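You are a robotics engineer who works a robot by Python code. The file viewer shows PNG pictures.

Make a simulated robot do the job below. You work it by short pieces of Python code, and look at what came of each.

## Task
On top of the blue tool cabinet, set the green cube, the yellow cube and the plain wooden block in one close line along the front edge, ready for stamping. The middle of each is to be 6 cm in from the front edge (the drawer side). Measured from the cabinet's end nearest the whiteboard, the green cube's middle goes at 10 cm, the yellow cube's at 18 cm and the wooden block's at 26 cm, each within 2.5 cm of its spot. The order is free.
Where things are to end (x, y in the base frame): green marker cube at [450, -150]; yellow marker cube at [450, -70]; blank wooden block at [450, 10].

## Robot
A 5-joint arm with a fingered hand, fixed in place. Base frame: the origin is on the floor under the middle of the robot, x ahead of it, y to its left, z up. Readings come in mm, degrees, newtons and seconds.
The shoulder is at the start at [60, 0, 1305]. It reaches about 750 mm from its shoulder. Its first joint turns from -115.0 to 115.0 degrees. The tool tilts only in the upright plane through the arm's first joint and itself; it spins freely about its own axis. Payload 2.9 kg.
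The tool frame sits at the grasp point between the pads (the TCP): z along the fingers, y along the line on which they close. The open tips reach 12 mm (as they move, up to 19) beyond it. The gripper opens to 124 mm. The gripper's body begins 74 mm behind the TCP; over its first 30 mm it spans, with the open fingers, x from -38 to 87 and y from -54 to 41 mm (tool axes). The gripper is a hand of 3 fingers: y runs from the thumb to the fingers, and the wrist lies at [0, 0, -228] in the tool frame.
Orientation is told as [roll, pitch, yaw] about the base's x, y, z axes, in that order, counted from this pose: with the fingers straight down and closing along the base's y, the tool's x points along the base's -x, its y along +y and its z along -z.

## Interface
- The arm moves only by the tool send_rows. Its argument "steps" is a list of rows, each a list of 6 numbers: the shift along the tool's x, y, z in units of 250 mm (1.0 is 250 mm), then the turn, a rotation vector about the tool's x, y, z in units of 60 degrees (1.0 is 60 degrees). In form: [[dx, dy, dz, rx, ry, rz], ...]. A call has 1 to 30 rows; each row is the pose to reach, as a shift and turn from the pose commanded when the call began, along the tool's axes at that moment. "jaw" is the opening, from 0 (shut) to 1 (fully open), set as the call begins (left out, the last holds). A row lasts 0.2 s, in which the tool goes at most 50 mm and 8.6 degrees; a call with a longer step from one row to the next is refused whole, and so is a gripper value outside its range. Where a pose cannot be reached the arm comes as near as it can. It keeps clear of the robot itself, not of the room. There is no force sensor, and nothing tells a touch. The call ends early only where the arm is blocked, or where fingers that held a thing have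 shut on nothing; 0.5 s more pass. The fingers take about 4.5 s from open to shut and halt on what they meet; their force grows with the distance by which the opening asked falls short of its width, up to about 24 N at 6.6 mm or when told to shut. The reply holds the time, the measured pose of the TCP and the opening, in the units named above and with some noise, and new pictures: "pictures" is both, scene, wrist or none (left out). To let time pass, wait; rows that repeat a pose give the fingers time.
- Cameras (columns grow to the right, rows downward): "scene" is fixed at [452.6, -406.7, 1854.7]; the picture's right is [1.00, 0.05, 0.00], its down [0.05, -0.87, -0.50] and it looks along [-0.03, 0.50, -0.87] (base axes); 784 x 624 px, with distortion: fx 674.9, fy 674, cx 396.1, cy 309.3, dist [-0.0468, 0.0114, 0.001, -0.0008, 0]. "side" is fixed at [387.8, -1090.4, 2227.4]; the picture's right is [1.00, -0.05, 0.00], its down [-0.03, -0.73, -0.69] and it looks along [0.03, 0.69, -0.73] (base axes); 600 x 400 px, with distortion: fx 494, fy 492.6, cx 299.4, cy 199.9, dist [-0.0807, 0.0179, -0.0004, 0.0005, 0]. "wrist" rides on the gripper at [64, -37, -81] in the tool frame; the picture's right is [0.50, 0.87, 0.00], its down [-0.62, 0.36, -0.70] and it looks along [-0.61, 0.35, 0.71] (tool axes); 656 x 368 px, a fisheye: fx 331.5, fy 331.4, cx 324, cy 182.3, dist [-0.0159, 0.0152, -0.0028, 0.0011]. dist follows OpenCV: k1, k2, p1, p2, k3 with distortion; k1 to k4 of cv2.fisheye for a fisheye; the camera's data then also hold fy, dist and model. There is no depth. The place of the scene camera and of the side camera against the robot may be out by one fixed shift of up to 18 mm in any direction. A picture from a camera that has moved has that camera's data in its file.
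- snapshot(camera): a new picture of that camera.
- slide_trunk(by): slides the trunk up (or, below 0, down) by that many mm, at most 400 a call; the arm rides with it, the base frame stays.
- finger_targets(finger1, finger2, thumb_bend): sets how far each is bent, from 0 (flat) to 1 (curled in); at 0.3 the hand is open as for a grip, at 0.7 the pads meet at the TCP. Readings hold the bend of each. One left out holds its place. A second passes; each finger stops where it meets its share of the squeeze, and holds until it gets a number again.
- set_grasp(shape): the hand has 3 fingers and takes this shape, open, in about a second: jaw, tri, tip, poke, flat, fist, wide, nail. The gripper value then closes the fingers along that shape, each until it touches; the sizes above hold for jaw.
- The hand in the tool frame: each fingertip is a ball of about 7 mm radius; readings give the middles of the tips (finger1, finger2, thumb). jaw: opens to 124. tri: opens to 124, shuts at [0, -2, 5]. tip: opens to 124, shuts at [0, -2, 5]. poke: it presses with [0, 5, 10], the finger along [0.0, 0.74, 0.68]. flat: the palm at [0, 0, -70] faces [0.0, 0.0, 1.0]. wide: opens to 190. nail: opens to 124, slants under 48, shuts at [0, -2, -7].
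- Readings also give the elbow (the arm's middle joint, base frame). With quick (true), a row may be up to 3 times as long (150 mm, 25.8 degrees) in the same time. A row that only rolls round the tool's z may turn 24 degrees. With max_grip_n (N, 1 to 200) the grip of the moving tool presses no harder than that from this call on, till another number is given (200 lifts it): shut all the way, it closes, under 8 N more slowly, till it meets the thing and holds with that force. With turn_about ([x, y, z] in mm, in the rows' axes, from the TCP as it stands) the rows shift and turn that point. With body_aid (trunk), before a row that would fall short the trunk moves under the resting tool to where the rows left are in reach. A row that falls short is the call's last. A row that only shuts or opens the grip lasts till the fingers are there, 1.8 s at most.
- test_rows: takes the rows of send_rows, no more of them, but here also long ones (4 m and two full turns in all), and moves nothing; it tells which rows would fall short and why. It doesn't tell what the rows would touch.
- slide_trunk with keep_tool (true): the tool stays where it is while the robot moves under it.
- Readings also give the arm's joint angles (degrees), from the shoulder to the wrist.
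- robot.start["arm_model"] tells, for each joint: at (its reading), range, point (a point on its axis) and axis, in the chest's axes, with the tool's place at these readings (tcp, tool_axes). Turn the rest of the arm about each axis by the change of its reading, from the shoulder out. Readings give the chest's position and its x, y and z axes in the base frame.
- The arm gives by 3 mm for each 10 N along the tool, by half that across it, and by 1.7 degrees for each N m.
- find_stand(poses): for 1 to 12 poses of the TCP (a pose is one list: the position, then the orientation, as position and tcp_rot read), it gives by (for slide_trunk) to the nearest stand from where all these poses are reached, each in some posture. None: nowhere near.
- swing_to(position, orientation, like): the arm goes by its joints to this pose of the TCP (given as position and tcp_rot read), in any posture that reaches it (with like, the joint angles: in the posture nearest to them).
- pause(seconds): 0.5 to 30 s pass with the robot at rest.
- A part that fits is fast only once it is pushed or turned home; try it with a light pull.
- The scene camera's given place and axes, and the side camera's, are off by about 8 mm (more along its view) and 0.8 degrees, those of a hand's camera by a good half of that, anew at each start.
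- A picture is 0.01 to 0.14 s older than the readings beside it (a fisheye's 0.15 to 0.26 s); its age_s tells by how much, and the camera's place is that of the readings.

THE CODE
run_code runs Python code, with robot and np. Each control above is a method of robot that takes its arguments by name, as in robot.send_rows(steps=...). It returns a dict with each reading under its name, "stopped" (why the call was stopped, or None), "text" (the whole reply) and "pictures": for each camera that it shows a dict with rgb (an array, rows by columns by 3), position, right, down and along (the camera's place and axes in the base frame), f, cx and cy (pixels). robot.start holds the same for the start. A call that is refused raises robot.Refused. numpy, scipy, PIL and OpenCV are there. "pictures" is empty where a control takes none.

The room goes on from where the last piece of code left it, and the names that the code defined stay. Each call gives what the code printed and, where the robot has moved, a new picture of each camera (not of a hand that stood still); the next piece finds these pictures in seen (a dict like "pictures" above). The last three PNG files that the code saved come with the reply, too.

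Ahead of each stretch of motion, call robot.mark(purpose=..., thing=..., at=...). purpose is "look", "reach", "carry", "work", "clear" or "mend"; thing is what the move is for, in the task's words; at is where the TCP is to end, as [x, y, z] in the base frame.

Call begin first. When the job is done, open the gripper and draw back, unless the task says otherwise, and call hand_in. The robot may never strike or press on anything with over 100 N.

Request:
begin()

```text
The code runs in /workdir/runs/start0.
time: 0.0
position: [346.7, 125.4, 1141.4]
tcp_rot: [-0.1, 0.0, 0.0]
width: 124.1
shape: jaw
bend: [0.3, 0.3, 0.3]
fingertips: [[58.5, 33.9, 4.6], [-59.0, 34.4, 5.4], [0.1, -68.5, 5.2]]
joint angles: [-23.5, 28.2, 0.0, 121.0, 0.0, 30.7, -66.5]
elbow: [212.5, 69.3, 1548.7]
trunk travel left (down, up): [-846.0, 144.0]
chest position: [0.7, 2.9, 1304.7]
chest axes: [[1.0, 0.0, -0.0004], [0.0, 1.0, -0.0016], [0.0004, 0.0016, 1.0]]
at 0 s; pictures: scene, wrist, side
```

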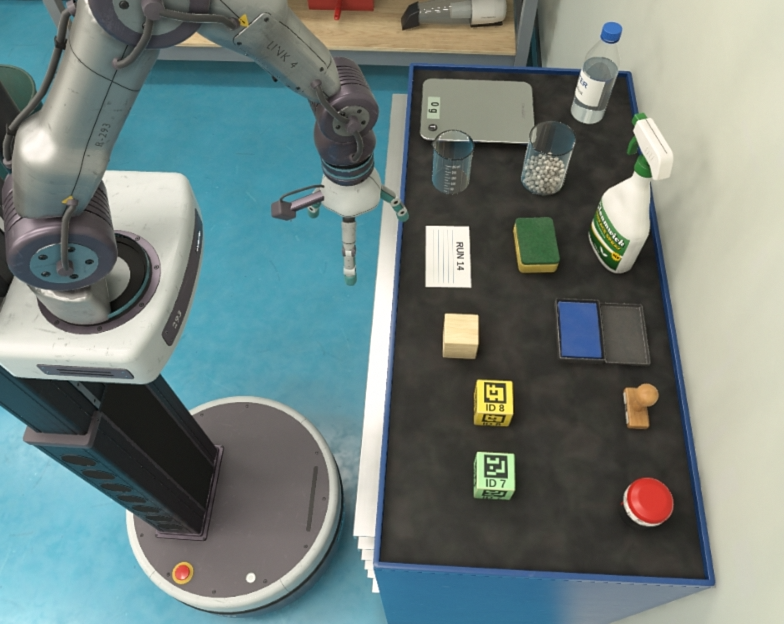

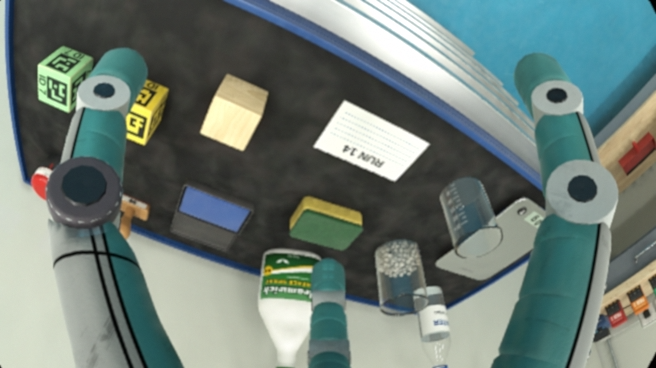

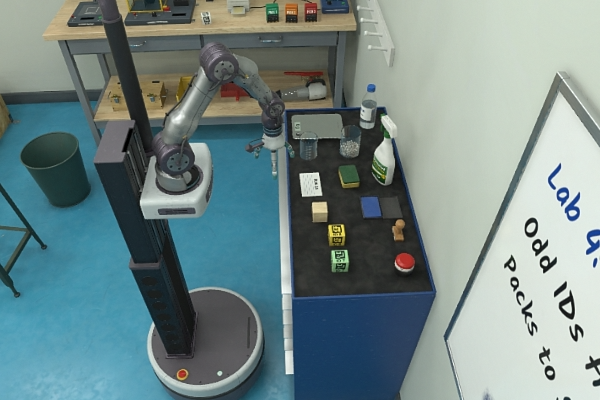

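```python
import cv2, json
from PIL import Image
S=robot.start
for k,v in S.items():
    if k not in('pictures',): print(k, v)
for n,p in S['pictures'].items():
    print(n,{k:(v if k!='rgb' else v.shape) for k,v in p.items()})
sc=S['pictures']['scene']['rgb']
Image.fromarray(sc[290:520,400:560]).resize((160*5,230*5),Image.BICUBIC).save('a.png')
w=S['pictures']['wrist']['rgb']
Image.fromarray(w[20:180,20:300]).resize((280*4,160*4),Image.BICUBIC).save('b.png')
sd=S['pictures']['side']['rgb']
Image.fromarray(sd[160:320,270:450]).resize((180*6,160*6),Image.BICUBIC).save('c.png')
```

```text
stopped None
text time: 0.0
position: [346.7, 125.4, 1141.4]
tcp_rot: [-0.1, 0.0, 0.0]
width: 124.1
shape: jaw
bend: [0.3, 0.3, 0.3]
fingertips: [[58.5, 33.9, 4.6], [-59.0, 34.4, 5.4], [0.1, -68.5, 5.2]]
joint angles: [-23.5, 28.2, 0.0, 121.0, 0.0, 30.7, -66.5]
elbow: [212.5, 69.3, 1548.7]
trunk travel left (down, up): [-846.0, 144.0]
chest position: [0.7, 2.9, 1304.7]
chest axes: [[1.0, 0.0, -0.0004], [0.0, 1.0, -0.0016], [0.0004, 0.0016, 1.0]]
time 0.0
position [346.7, 125.4, 1141.4]
tcp_rot [-0.1, 0.0, 0.0]
width 124.1
shape jaw
bend [0.3, 0.3, 0.3]
fingertips [[58.5, 33.9, 4.6], [-59.0, 34.4, 5.4], [0.1, -68.5, 5.2]]
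joint angles [-23.5, 28.2, 0.0, 121.0, 0.0, 30.7, -66.5]
elbow [212.5, 69.3, 1548.7]
trunk travel left (down, up) [-846.0, 144.0]
chest position [0.7, 2.9, 1304.7]
chest axes [[1.0, 0.0, -0.0004], [0.0, 1.0, -0.0016], [0.0004, 0.0016, 1.0]]
arm_model {'at': [-23.45, 28.23, 0.0, 121.03, 0.0, 30.73, -66.55], 'range': [[-112.0, 112.0], [-18.0, 155.0], [0.0, 0.0], [2.0, 147.0], [0.0, 0.0], [-115.0, 115.0], [-172.0, 172.0]], 'point': [[59.6, -2.0, -99.9], [59.5, -2.1, 0.1], [97.7, 14.3, 77.8], [213.5, 64.3, 243.6], [273.5, 90.4, 198.3], [345.7, 121.9, 66.2], [345.7, 122.0, -3.8]], 'axis': [[0.0004, 0.0016, -1.0], [-0.398, 0.9174, 0.0014], [0.0, 0.0, 0.0], [-0.398, 0.9174, 0.0014], [0.0, 0.0, 0.0], [-0.398, 0.9174, 0.0014], [0.0006, 0.0017, -1.0]], 'slides': [False, False, False, False, False, False, False], 'tcp': [345.8, 122.3, -162.0], 'tool_axes': [[-1.0, 0.0, -0.0006], [0.0, 1.0, 0.0017], [0.0006, 0.0017, -1.0]]}
scene {'position': array([ 452.6, -406.7, 1854.7]), 'right': array([0.9986, 0.0524, 0.    ]), 'down': array([ 0.0454, -0.8654, -0.499 ]), 'along': array([-0.0261,  0.4983, -0.8666]), 'f': 674.9, 'cx': 396.1, 'cy': 309.3, 'fy': 674.0, 'dist': array([-0.0468,  0.0114,  0.001 , -0.0008,  0.    ]), 'model': 'radial', 'age_s': 0.079, 'rgb': (624, 784, 3)}
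wrist {'position': array([ 282.2,   89.3, 1222.8]), 'right': array([-5.008e-01,  8.655e-01, -8.000e-04]), 'down': array([0.6172, 0.3576, 0.7009]), 'along': array([ 0.607 ,  0.3505, -0.7133]), 'f': 331.5, 'cx': 324.0, 'cy': 182.3, 'fy': 331.4, 'dist': array([-0.0159,  0.0152, -0.0028,  0.0011]), 'model': 'fisheye', 'age_s': 0.196, 'rgb': (368, 656, 3)}
side {'position': array([  387.8, -1090.4,  2227.4]), 'right': array([ 0.9989, -0.0471,  0.    ]), 'down': array([-0.0343, -0.7266, -0.6862]), 'along': array([ 0.0324,  0.6855, -0.7274]), 'f': 494.0, 'cx': 299.4, 'cy': 199.9, 'fy': 492.6, 'dist': array([-0.0807,  0.0179, -0.0004,  0.0005,  0.    ]), 'model': 'radial', 'age_s': 0.08, 'rgb': (400, 600, 3)}
at 0 s; pictures: a.png, b.png, c.png
```

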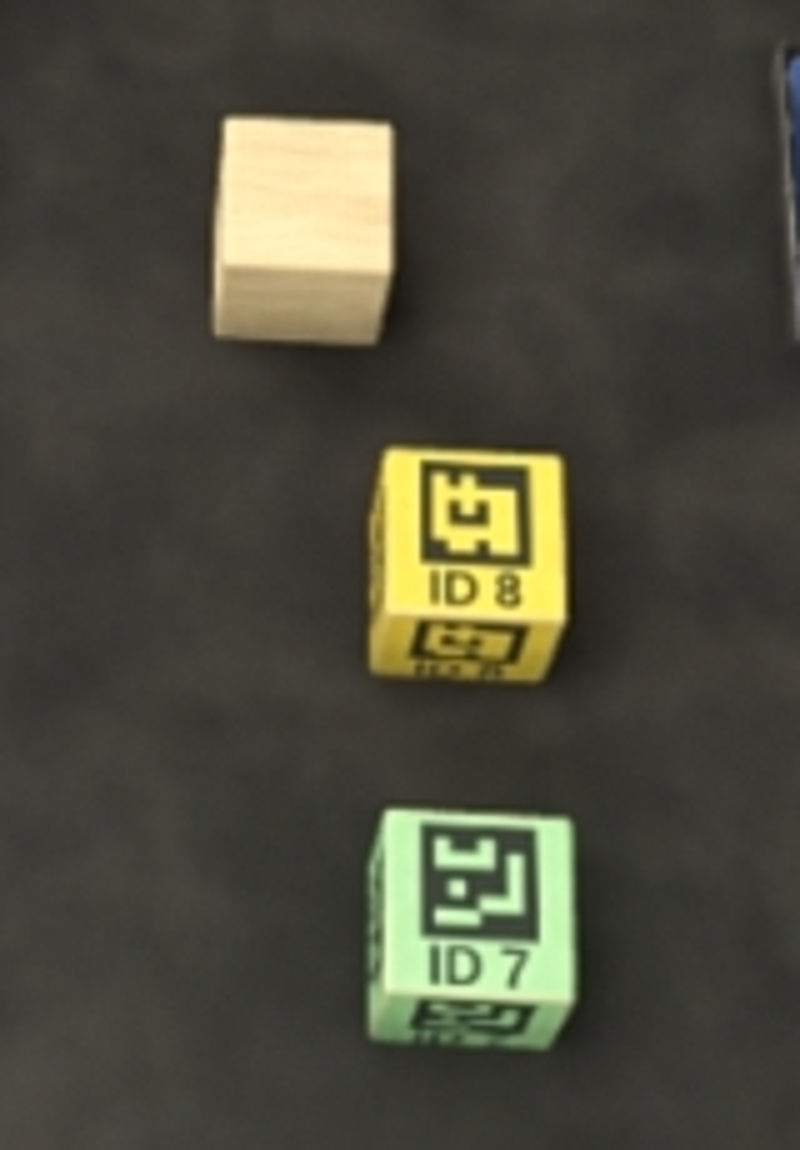

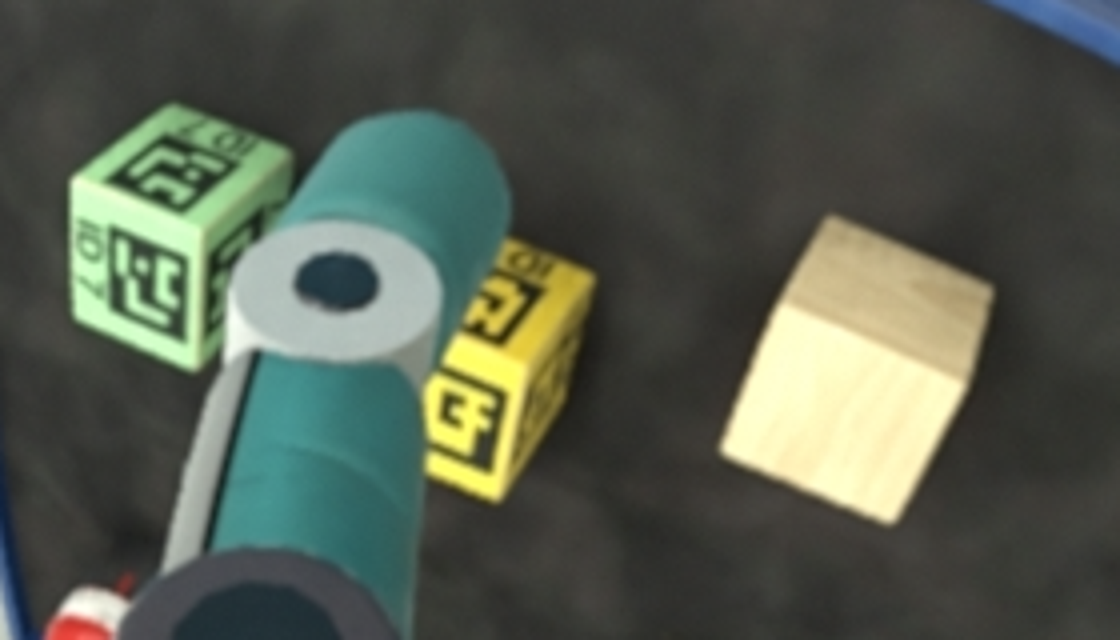

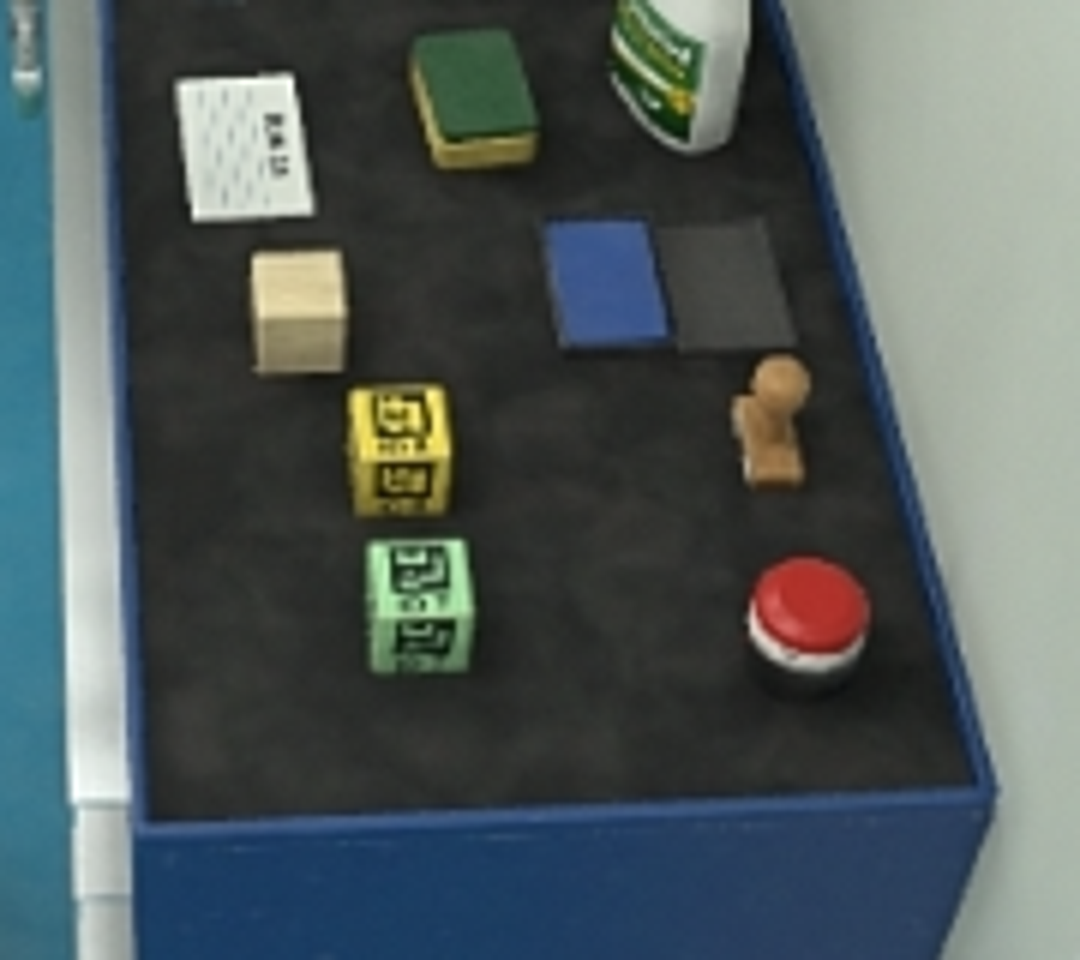

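```python
from scipy.spatial.transform import Rotation as Rot
from scipy.optimize import least_squares
def Kof(p): return np.array([[p['f'],0,p['cx']],[0,p.get('fy',p['f']),p['cy']],[0,0,1.]])
def Rof(p):
    R=np.array([p['right'],p['down'],p['along']],float).T
    u,s,vt=np.linalg.svd(R); return u@vt
def ray(p,uv):
    uv=np.array(uv,float).reshape(-1,1,2)
    if p['model']=='fisheye': n=cv2.fisheye.undistortPoints(uv,Kof(p),np.array(p['dist'],float).reshape(4,1))
    else: n=cv2.undistortPoints(uv,Kof(p),np.array(p['dist'],float))
    n=n.reshape(-1,2); d=np.c_[n,np.ones(len(n))]@Rof(p).T
    return d/np.linalg.norm(d,axis=1,keepdims=True)
def proj(p,P):
    P=np.array(P,float).reshape(-1,3); c=(P-np.array(p['position']))@Rof(p)
    if p['model']=='fisheye':
        r=np.hypot(c[:,0],c[:,1]); th=np.arctan2(r,c[:,2]); k=p['dist']
        td=th*(1+k[0]*th**2+k[1]*th**4+k[2]*th**6+k[3]*th**8)
        return np.c_[p['f']*td*c[:,0]/r+p['cx'],p['fy']*td*c[:,1]/r+p['cy']]
    return cv2.projectPoints(c,np.zeros(3),np.zeros(3),Kof(p),np.array(p['dist'],float))[0].reshape(-1,2)
def onz(p,uv,z):
    d=ray(p,uv); o=np.array(p['position']); return o+d*((z-o[2])/d[:,2])[:,None]
def tri(obs):
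    A=np.zeros((3,3));b=np.zeros(3)
    for p,uv in obs:
        d=ray(p,uv)[0];M=np.eye(3)-np.outer(d,d);A+=M;b+=M@np.array(p['position'])
    X=np.linalg.solve(A,b)
    return X,[round(float(np.linalg.norm(np.cross(X-np.array(p['position']),ray(p,uv)[0]))),1) for p,uv in obs]
def uz(pts,x0,y0,s): return (np.array(pts,float)+0.5)/s-0.5+[x0,y0]
P0=S['pictures']
# order: top (-x,-y),(+x,-y),(+x,+y),(-x,+y), bottom same
N=[np.nan,np.nan]
O={'wood':{'scene':uz([(222,266),(392,273),(393,122),(224,117),(214,338),(378,345),N,N],400,290,5),
 'wrist':uz([(783,298),(720,452),(893,524),(968,383),(831,213),N,N,(995,290)],20,20,4),
 'side':uz([(256,316),(348,312),(343,249),(252,252),(257,375),(345,372),N,N],270,160,6)},
'yellow':{'scene':uz([(385,612),(570,618),(565,453),(385,447),(369,677),(545,684),N,N],400,290,5),
 'wrist':uz([N,N,(499,503),(528,360),N,N,N,(597,272)],20,20,4),
 'side':uz([(357,457),(455,453),(445,383),(350,386),(355,517),(448,513),N,N],270,160,6)},
'green':{'scene':uz([(385,992),(578,999),(573,816),(386,808),(368,1041),(553,1049),N,N],400,290,5),
 'wrist':uz([(72,180),(72,318),(194,370),(196,226),(175,103),N,N,(293,150)],20,20,4),
 'side':uz([(373,619),(477,615),(467,538),(367,541),(372,674),(469,670),N,N],270,160,6)}}
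np.set_printoptions(precision=1,suppress=True)
for n,o in O.items():
    for i in range(8):
        obs=[(P0[c],o[c][i]) for c in o if not np.isnan(o[c][i][0])]
        if len(obs)>1: print(n,i,*tri(obs))
Image.fromarray(sc[520:624,340:740]).resize((400*3,104*3),Image.BICUBIC).save('a.png')
Image.fromarray(sc[40:300,260:680]).resize((420*3,260*3),Image.BICUBIC).save('b.png')
Image.fromarray(sd[90:320,230:450]).resize((220*5,230*5),Image.BICUBIC).save('c.png')
```

```text
wood 0 [492.6  74.9 918.1] [9.4, 7.4, 5.9]
wood 1 [546.9  73.5 921.7] [7.6, 5.5, 5.2]
wood 2 [549.3 130.2 917. ] [6.5, 3.9, 5.0]
wood 3 [494.3 131.4 914.3] [7.7, 5.0, 5.7]
wood 4 [493.4  75.5 864.3] [9.3, 8.0, 5.0]
wood 5 [548.9  71.8 874.9] [6.0, 6.0]
yellow 0 [543.7 -43.6 935.6] [6.5, 6.5]
yellow 1 [598.1 -43.3 936.1] [5.6, 5.6]
yellow 2 [597.1  11.  927.9] [8.1, 6.5, 4.7]
yellow 3 [541.8  10.8 926.6] [9.7, 8.7, 5.3]
yellow 4 [544.9 -42.7 879.6] [6.2, 6.2]
yellow 5 [598.3 -43.4 881.6] [6.1, 6.1]
green 0 [ 539.  -157.1  933.8] [11.2, 9.3, 3.5]
green 1 [ 593.3 -157.7  934.4] [10.0, 9.9, 2.3]
green 2 [ 594.2 -104.9  932.6] [9.5, 9.6, 2.9]
green 3 [ 539.5 -105.3  933.3] [11.4, 11.0, 3.4]
green 4 [ 539.9 -156.   879.2] [11.0, 10.7, 3.2]
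green 5 [ 597.6 -154.2  882.6] [5.8, 5.8]
at 0 s; pictures: a.png, b.png, c.png
```

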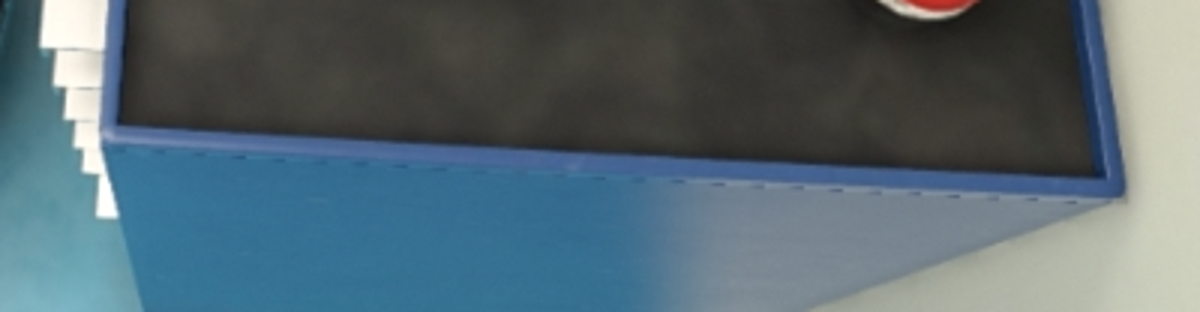

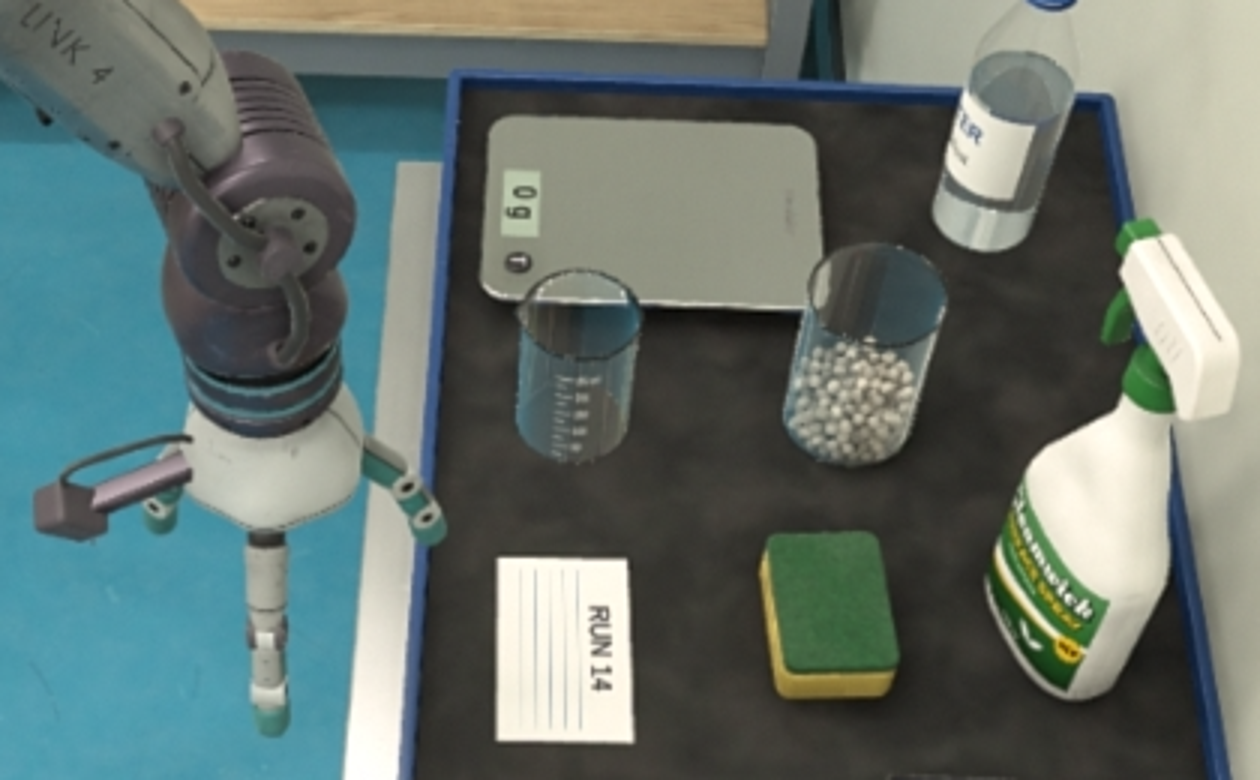

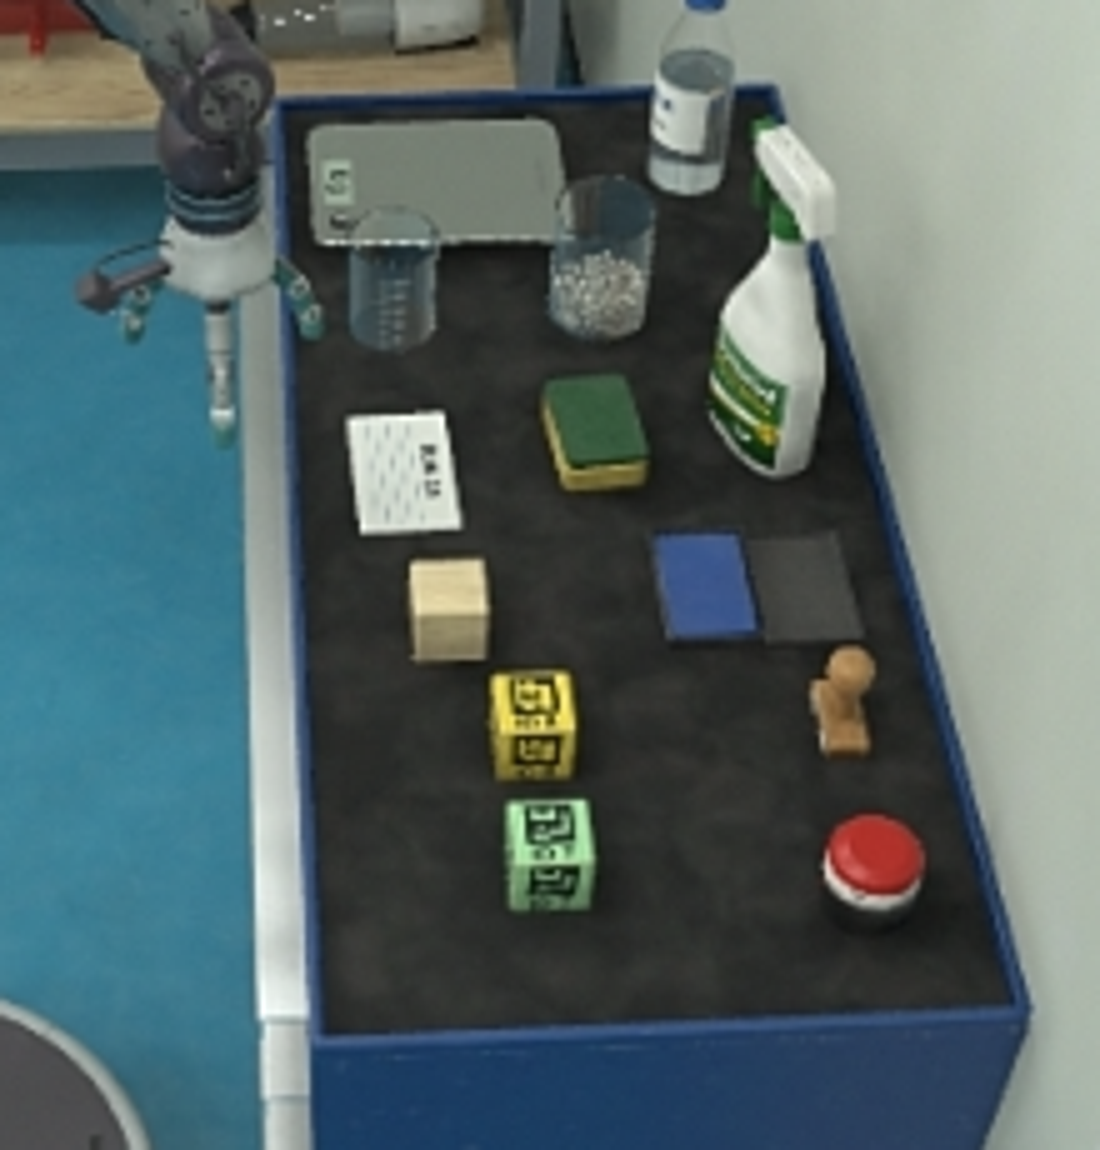

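```python
Image.fromarray(w[0:200,200:600]).resize((400*3,200*3),Image.BICUBIC).save('a.png')
Image.fromarray(w[0:368,0:480]).resize((480*3,368*3),Image.BICUBIC).save('b.png')
def Rtool(rot): return Rot.from_euler('xyz',rot,degrees=True).as_matrix()@np.diag([-1.,1,-1])
tips=np.array(S['position'])+np.array(S['fingertips'])@Rtool(S['tcp_rot']).T
print(tips)
for c in P0: print(c,proj(P0[c],tips))
print(uz([(160,517),(428,527),(271,717)],260,40,3),uz([(133,328),(313,325),(224,433)],230,90,5))
```

```text
[[ 288.2  159.3 1136.7]
 [ 405.7  159.8 1135.9]
 [ 346.6   56.9 1136.3]]
scene [[296.4 206.4]
 [383.3 210. ]
 [331.8 271.9]]
wrist [[507.3  81.9]
 [322.5 263.7]
 [134.2  80. ]]
side [[252.  153.3]
 [287.1 152.2]
 [269.6 173.9]]
[[313.  212. ]
 [402.3 215.3]
 [350.  278.7]] [[256.2 155.2]
 [292.2 154.6]
 [274.4 176.2]]
at 0 s; pictures: a.png, b.png
```

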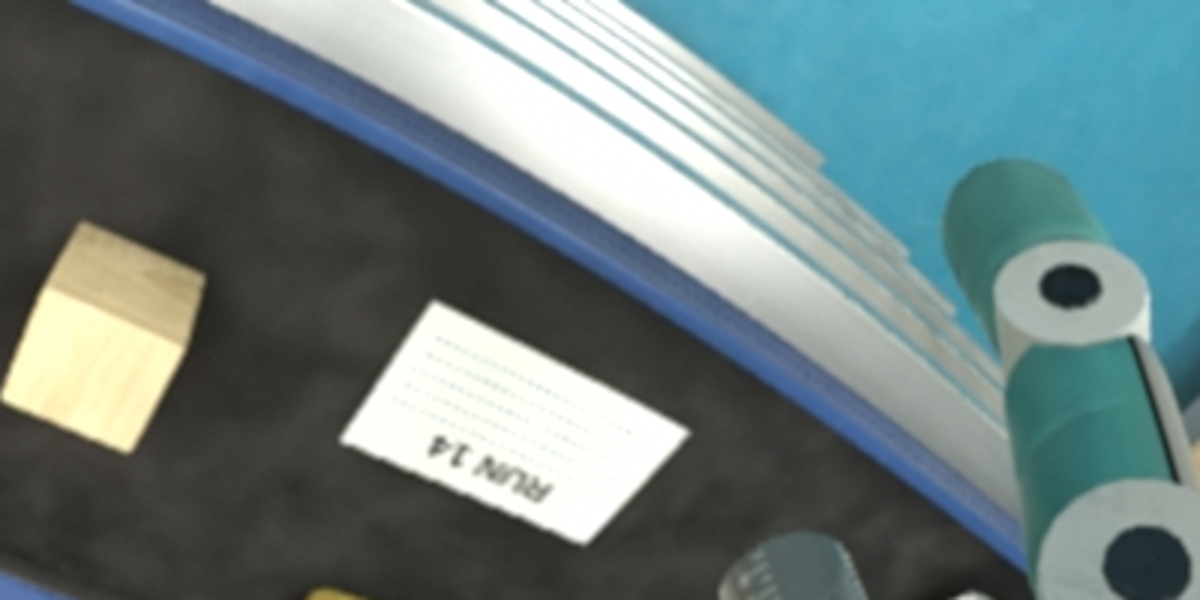

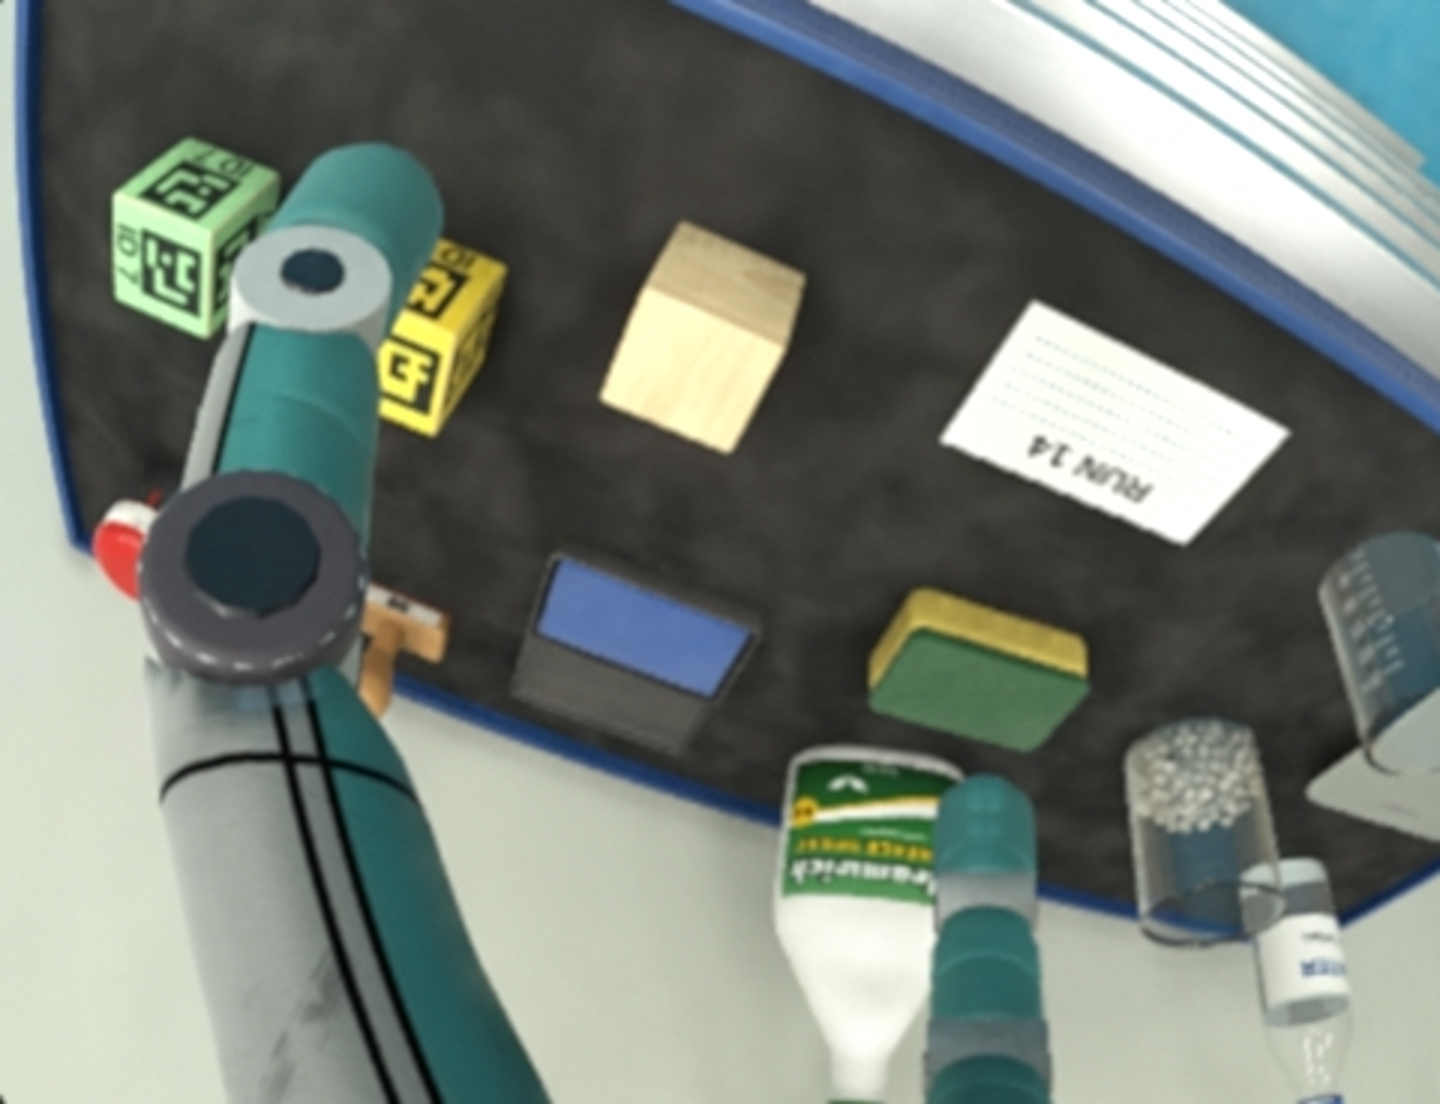

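```python
SG=np.array([[-1,-1],[1,-1],[1,1],[-1,1]])
def box(x,y,yaw,sx,sy,h,z0):
    c,s=np.cos(np.radians(yaw)),np.sin(np.radians(yaw))
    q=(SG*[sx/2,sy/2])@np.array([[c,s],[-s,c]])+[x,y]
    return np.r_[np.c_[q,np.full(4,z0+h)],np.c_[q,np.full(4,z0)]]
def corr(p,d):
    R=Rof(p); R2=R@Rot.from_rotvec(np.radians(d[3:6])).as_matrix()
    q=dict(p); q['position']=np.array(p['position'])+R@d[:3]; q['right'],q['down'],q['along']=R2.T; return q
card={'scene':uz([(497,740),(635,743),(627,559),(497,557)],260,40,3),'side':uz([(193,221),(316,215),(294,73),(175,77)],270,160,6),'wrist':uz([(433,298),(339,441),(584,547),(692,431)],200,0,3)}
cab={'scene':np.r_[uz([(102,138),(1126,196)],340,520,3),uz([(1113,95),(450,70)],260,40,3)],'side':uz([(311,1046),(1030,1012),(778,85),(274,100)],230,90,5),'wrist':uz([(70,548),N,N,N],0,0,3)[[1,0,2,3]]}
tipobs={'scene':uz([(160,517),(428,527),(271,717)],260,40,3),'side':uz([(133,328),(313,325),(224,433)],230,90,5),'wrist':np.array([(536.5,74.5),(328,274),(124.5,69.5)])}
def unpack(v):
    return dict(scene=v[0:6],side=v[6:12],wrist=v[12:18],sh=v[18:21],z=v[21],wood=v[22:27],yellow=v[27:32],green=v[32:37],card=v[37:42],cab=v[42:47])
def res(v,usecab=True):
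    u=unpack(v); C={c:corr(P0[c],u[c]) for c in P0}; r=[]
    for c in('scene','side'):
        C[c]['position']=C[c]['position']+u['sh']
        r+=list(u[c]/[5,5,10,.5,.5,.5])
    r+=list(u['wrist']/[3,3,6,.3,.3,.3])+list(u['sh']/8)
    def add(c,P,uv,s):
        e=(proj(C[c],P)-uv)/s; r.extend(e[~np.isnan(e)])
    for n in O:
        x,y,a,s,h=u[n]; B=box(x,y,a,s,s,h,u['z'])
        for c in O[n]: add(c,B,O[n][c],.6)
    x,y,a,sx,sy=u['card']; B=box(x,y,a,sx,sy,.5,u['z'])[:4]
    for c in card: add(c,B,card[c],.6)
    x0,x1,y0,y1,zr=u['cab']; B=np.array([[x0,y0,zr],[x1,y0,zr],[x1,y1,zr],[x0,y1,zr]])
    for c in cab: add(c,B,cab[c],1.)
    if usecab: r+=[(x0-390)/3,(y0+250)/3]
    for c in tipobs: add(c,tips,tipobs[c],1. if c!='wrist' else 3)
    return np.array(r)
v0=np.r_[np.zeros(21),870,520,100,0,55,55,570,-15,0,55,55,565,-130,0,55,55,500,260,0,76,127,390,850,-250,700,880]
for uc in(False,True):
    f=least_squares(res,v0,args=(uc,)); sd_=np.sqrt(np.diag(np.linalg.inv(f.jac.T@f.jac)))
    print(uc,'cost',2*f.cost,len(f.fun))
    for k,x in unpack(f.x).items(): print(' ',k,np.round(x,1),'+-',np.round(unpack(sd_)[k],1))
U=unpack(f.x); V=f.x.copy()
```

```text
False cost 64.172586132422 183
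  scene [-2.5 -2.6  2.7  0.  -0.9  0.1] +- [4.  3.9 5.8 0.2 0.2 0.1]
  side [-0.5  1.   4.6  0.2 -0.2 -0.1] +- [4.3 4.3 8.3 0.2 0.2 0.2]
  wrist [-2.9  0.  11.4  0.3 -0.  -0.2] +- [0.8 0.7 0.9 0.2 0.2 0.1]
  sh [-7.9  6.5 -2. ] +- [4.3 5.3 6.1]
  z 889.4 +- 2.6
  wood [499.5  99.1  -0.4  51.7  49.9] +- [1.4 1.  0.4 0.5 0.8]
  yellow [548.8 -11.1   0.7  52.4  51.5] +- [1.7 1.2 0.5 0.5 0.8]
  green [ 549.1 -120.9    0.5   51.2   51.8] +- [1.7 1.7 0.4 0.5 0.8]
  card [477.3 267.8   1.9  77.6 127.8] +- [1.4 2.  0.3 0.8 1.2]
  cab [ 389.1  844.5 -248.8  741.9  899.5] +- [1.4 4.  2.6 6.9 4. ]
True cost 64.32660151323692 185
  scene [-2.5 -2.7  2.3  0.  -0.9  0. ] +- [4.  3.9 5.7 0.2 0.2 0.1]
  side [-0.5  1.1  3.6  0.2 -0.2 -0.1] +- [4.3 4.3 7.7 0.2 0.2 0.2]
  wrist [-2.9  0.  11.4  0.3 -0.  -0.2] +- [0.8 0.7 0.9 0.2 0.2 0.1]
  sh [-8.   6.1 -1.4] +- [4.3 5.1 5.8]
  z 889.1 +- 2.4
  wood [499.7  99.   -0.4  51.8  50. ] +- [1.2 1.  0.4 0.4 0.8]
  yellow [549.1 -11.3   0.7  52.5  51.6] +- [1.5 1.  0.5 0.5 0.8]
  green [ 549.4 -121.2    0.5   51.2   51.8] +- [1.5 1.3 0.4 0.5 0.8]
  card [477.5 267.9   1.9  77.6 127.9] +- [1.2 1.9 0.3 0.8 1.1]
  cab [ 389.3  845.1 -249.4  742.3  899.3] +- [1.3 3.6 2.  6.8 3.9]
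at 0 s; pictures: none, as the robot has not moved
```

```python
RT=np.diag([-1.,1,-1])
cmd=np.array(S['position'],float)
def bez(ctrl,n=400):
    t=np.linspace(0,1,n)[:,None]; P=[np.array(c,float)[None] for c in ctrl]
    while len(P)>1: P=[(1-t)*a+t*b for a,b in zip(P[:-1],P[1:])]
    return P[0]
def timed(path,vmax=42,acc=16,dec=10):
    s=np.r_[0,np.cumsum(np.linalg.norm(np.diff(path,axis=0),axis=1))]; L=s[-1]
    g=np.linspace(0,L,2001); m=(g[1:]+g[:-1])/2
    v=np.minimum(vmax,np.minimum(np.sqrt(2*acc*m),np.sqrt(2*dec*(L-m))))
    t=np.r_[0,np.cumsum(np.diff(g)/v)]; n=int(np.ceil(t[-1]))
    q=np.interp(np.linspace(0,t[-1],n+1)[1:],t,g)
    return np.c_[[np.interp(q,s,path[:,i]) for i in range(3)]].T
def rows_of(pts): return [[float(x) for x in RT.T@(p-cmd)/250]+[0.,0.,0.] for p in np.array(pts,float)]
def go(pts,**k):
    global cmd,last
    last=robot.send_rows(steps=rows_of(pts),**k)
    cmd=np.array(pts[-1],float) if not last['stopped'] else np.array(last['position'])
    print('cmd',cmd); print(last['text']); return last
print(robot.test_rows(steps=rows_of([[500,94,990],[500,94,925],[450,5,925],[549,-16,925],[450,-75,925],[549,-126,925],[450,-155,925],[400,-155,1100]]))['text'])
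pts=timed(bez([cmd,[440,106,1125],[500,94,1070],[500,94,985]])); print(pts)
tr=robot.test_rows(steps=rows_of(pts)); print(tr)
```

```text
every row is in reach
fingertips at the last pose, as now bent (base frame): [[341.0, -122.0, 1096.0], [459.0, -122.0, 1096.0], [400.0, -225.0, 1096.0]]
[[ 353.6  124.  1140.1]
 [ 373.1  119.9 1135.5]
 [ 404.2  113.5 1124.6]
 [ 437.2  106.7 1106.5]
 [ 465.4  101.  1081.4]
 [ 485.6   96.9 1050.9]
 [ 495.5   94.9 1023.3]
 [ 499.1   94.2 1002.4]
 [ 499.9   94.   989.6]
 [ 500.    94.   985. ]]
{'stopped': None, 'text': 'every row is in reach\nfingertips at the last pose, as now bent (base frame): [[441.0, 127.0, 981.0], [559.0, 127.0, 981.0], [500.0, 24.0, 981.0]]', 'every row is in reach': '', 'fingertips at the last pose, as now bent (base frame)': [[441.0, 127.0, 981.0], [559.0, 127.0, 981.0], [500.0, 24.0, 981.0]], 'pictures': {}}
at 0 s; pictures: scene, wrist, side
```

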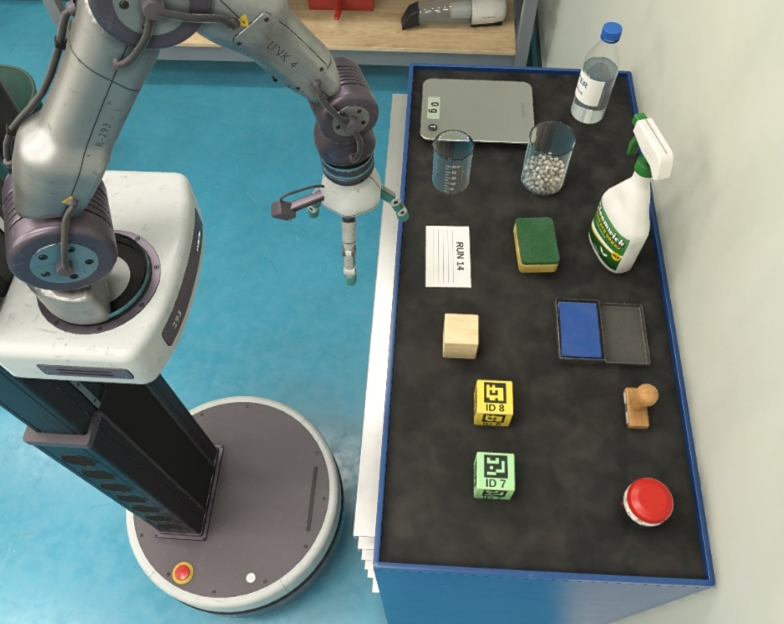

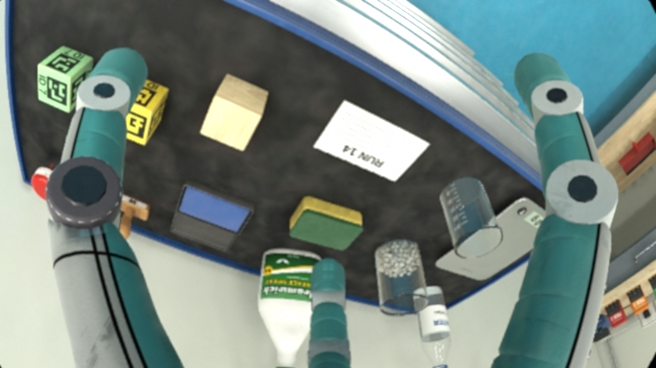

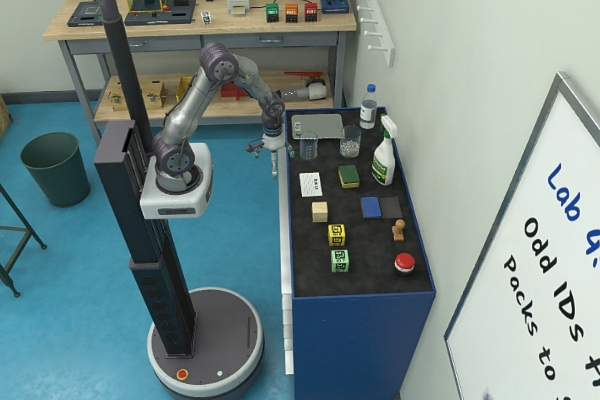

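```python
robot.mark(purpose='reach',thing='plain wooden block',at=[500,94,925])
r=go(pts,jaw=0.72,pictures='both')
def cam(p,name):
    q=corr(p,U[name])
    if name!='wrist': q['position']=q['position']+U['sh']
    return q
E=[(0,1),(1,2),(2,3),(3,0),(4,5),(5,6),(6,7),(7,4),(0,4),(1,5),(2,6),(3,7)]
def overlay(p,name,boxes,fn,roi=None,s=2):
    q=cam(p,name); im=p['rgb']; x0,y0,x1,y1=roi or (0,0,im.shape[1],im.shape[0])
    im=cv2.resize(np.ascontiguousarray(im[y0:y1,x0:x1]),None,fx=s,fy=s,interpolation=cv2.INTER_CUBIC)
    for B in boxes:
        uv=(proj(q,B)-[x0,y0]+.5)*s-.5
        for a in uv: cv2.circle(im,tuple(int(round(t)) for t in a),3,(255,0,0),-1)
    Image.fromarray(im).save(fn)
BX={n:box(U[n][0],U[n][1],U[n][2],50,50,50,U['z']) for n in O}
P1=r['pictures']; R1=r
overlay(P1['wrist'],'wrist',BX.values(),'a.png')
```

```text
cmd [500.  94. 985.]
time: 3.0
position: [499.6, 93.8, 986.1]
tcp_rot: [-0.1, 0.0, 0.0]
width: 86.8
shape: jaw
bend: [0.41, 0.41, 0.42]
fingertips: [[45.6, 25.6, 5.1], [-44.7, 26.3, 4.7], [0.0, -51.0, 4.8]]
joint angles: [-11.9, 69.4, 0.0, 74.1, 0.0, 36.5, -78.1]
elbow: [341.2, 59.2, 1379.5]
joints allow a turn about the tool's z of: [250.0, -90.0]
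trunk travel left (down, up): [-846.0, 144.0]
chest position: [2.3, 2.2, 1304.2]
chest axes: [[1.0, 0.0, -0.0012], [0.0, 1.0, -0.0015], [0.0012, 0.0015, 1.0]]
at 3 s; pictures: scene, wrist, side, a.png
```

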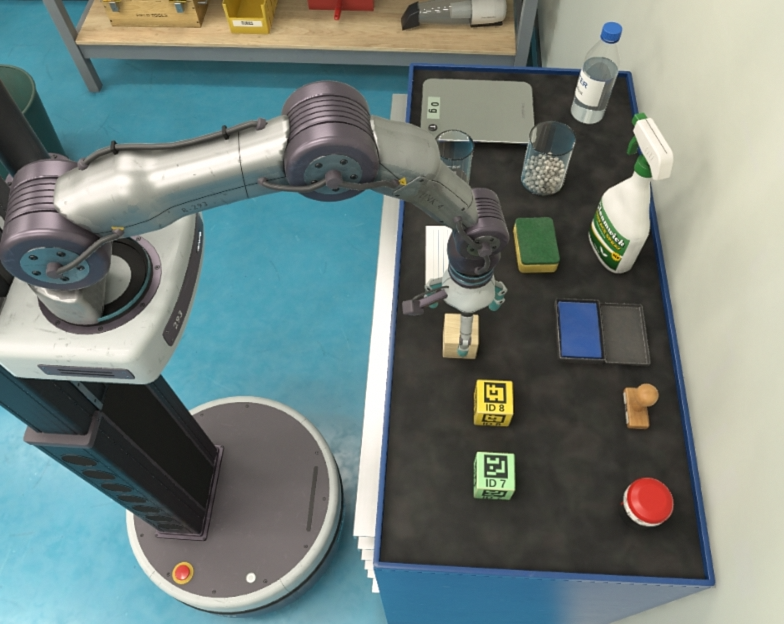

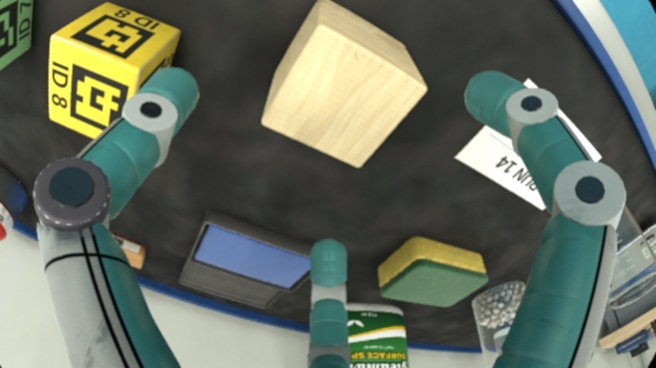

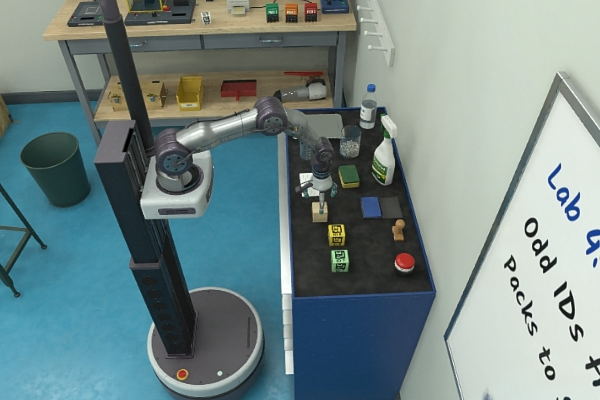

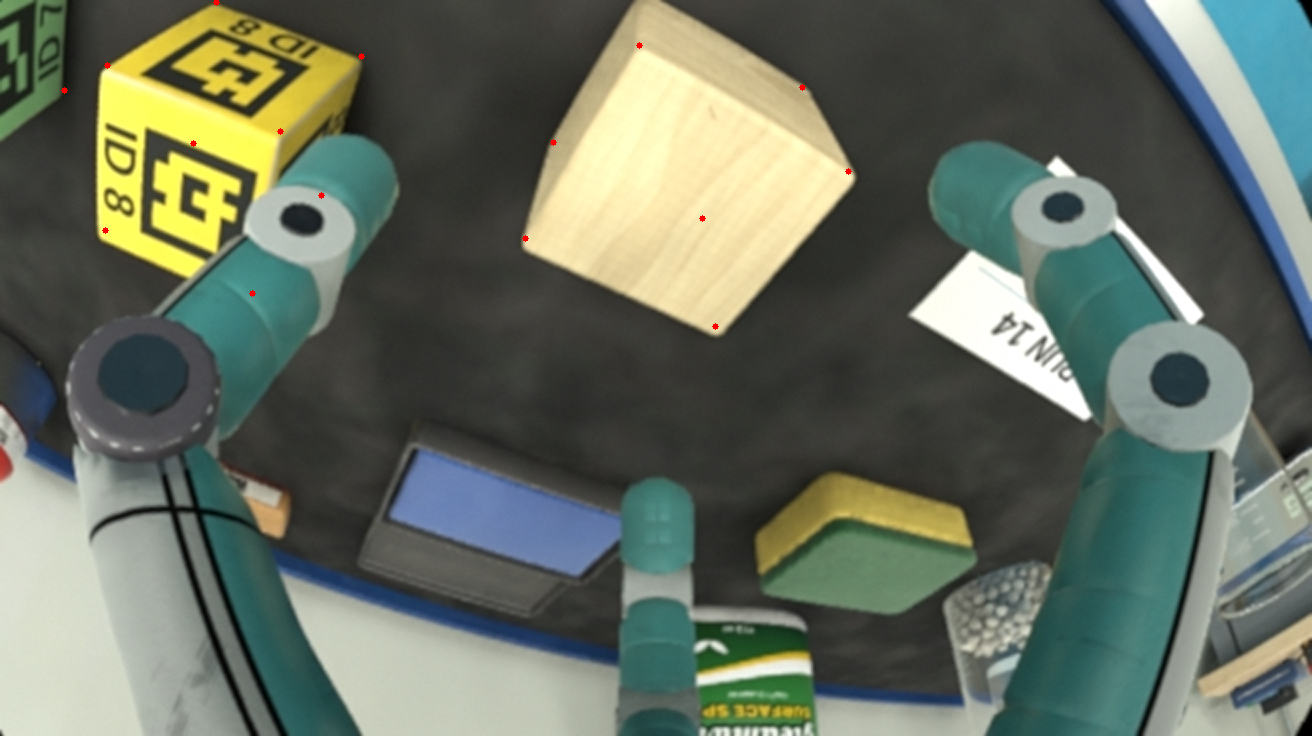

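```python
O1={'wood':uz([(639,47),(521,246),(719,338),(857,178),N,(551,143),N,(805,87)],0,0,2),
    'yellow':uz([(102,69),(98,237),N,(279,137),(217,1),N,N,(364,58)],0,0,2)}
def res2(v):
    u=unpack(v[:47]); q=corr(P1['wrist'],u['wrist']+v[47:53]); r=list(res(v[:47]))+list(v[47:53]/[.7,.7,.7,.15,.15,.15])
    for n in O1:
        x,y,a,s,h=u[n]; e=(proj(q,box(x,y,a,s,s,h,u['z']))-O1[n])/1.; r+=list(e[~np.isnan(e)])
    x,y,a,sx,sy=u['card']; B=box(x,y,a,sx,sy,.5,u['z'])[:4]
    e=(proj(q,B)-uz([(1057,155),(908,315),(1089,421),(1205,316)],0,0,2))/1.; r+=list(e.ravel())
    return np.array(r)
f=least_squares(res2,np.r_[V,np.zeros(6)]); sd_=np.sqrt(np.diag(np.linalg.inv(f.jac.T@f.jac)))
print('cost',2*f.cost,len(f.fun))
for k,x in unpack(f.x).items(): print(' ',k,np.round(x,1),'+-',np.round(unpack(sd_)[k],1))
U=unpack(f.x)
```

```text
cost 92.41133261203422 221
  scene [-2.6 -2.6  2.5  0.  -0.9  0. ] +- [4.  3.9 5.7 0.2 0.2 0.1]
  side [-0.5  1.   5.5  0.2 -0.2 -0.1] +- [4.3 4.3 6.9 0.2 0.2 0.2]
  wrist [-2.8 -0.3 11.2  0.1 -0.1 -0.3] +- [0.7 0.6 0.9 0.1 0.1 0.1]
  sh [-8.3  6.7 -2.5] +- [4.3 4.7 5.6]
  z 890.0 +- 1.4
  wood [499.5  98.8  -0.3  51.3  51. ] +- [0.9 0.8 0.3 0.3 0.6]
  yellow [549.1 -11.2   0.5  51.7  51.7] +- [1.  0.9 0.3 0.4 0.6]
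  green [ 549.3 -120.9    0.5   51.1   52.1] +- [1.1 1.1 0.4 0.4 0.7]
  card [477.6 267.7   1.9  76.9 127.8] +- [0.9 1.2 0.2 0.6 0.8]
  cab [ 389.5  844.1 -248.9  740.3  901.4] +- [1.2 2.6 1.6 5.1 3. ]
at 3 s; pictures: none, as the robot has not moved
```

```python
robot.mark(purpose='reach',thing='plain wooden block',at=[499.5,93,921])
go(timed(bez([cmd,[499.5,93,921]])))
r=go([cmd],jaw=0.25,max_grip_n=12)
```

```text
cmd [499.5  93.  921. ]
time: 4.4
position: [498.6, 92.8, 921.4]
tcp_rot: [-0.1, 0.1, 0.0]
width: 86.8
shape: jaw
bend: [0.41, 0.41, 0.42]
fingertips: [[45.6, 25.6, 5.1], [-44.7, 26.3, 4.7], [0.0, -51.0, 4.8]]
joint angles: [-11.8, 80.4, 0.0, 66.1, 0.0, 33.6, -78.2]
elbow: [347.3, 62.4, 1321.9]
joints allow a turn about the tool's z of: [250.0, -90.0]
trunk travel left (down, up): [-846.0, 144.0]
chest position: [2.3, 2.2, 1304.2]
chest axes: [[1.0, 0.0, -0.0012], [0.0, 1.0, -0.0015], [0.0012, 0.0015, 1.0]]
cmd [499.5  93.  921. ]
time: 6.0
position: [498.6, 92.8, 921.6]
tcp_rot: [-0.1, 0.1, 0.0]
width: 49.5
shape: jaw
bend: [0.52, 0.52, 0.56]
fingertips: [[29.6, 16.7, 4.7], [-30.2, 16.9, 5.0], [-0.1, -24.2, 3.5]]
joint angles: [-11.8, 80.3, 0.0, 66.2, 0.0, 33.5, -78.2]
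elbow: [350.5, 57.4, 1322.2]
joints allow a turn about the tool's z of: [250.0, -90.0]
trunk travel left (down, up): [-846.0, 144.0]
chest position: [2.3, 2.2, 1304.2]
chest axes: [[1.0, 0.0, -0.0012], [0.0, 1.0, -0.0016], [0.0012, 0.0016, 1.0]]
at 6 s; pictures: scene, wrist, side
```

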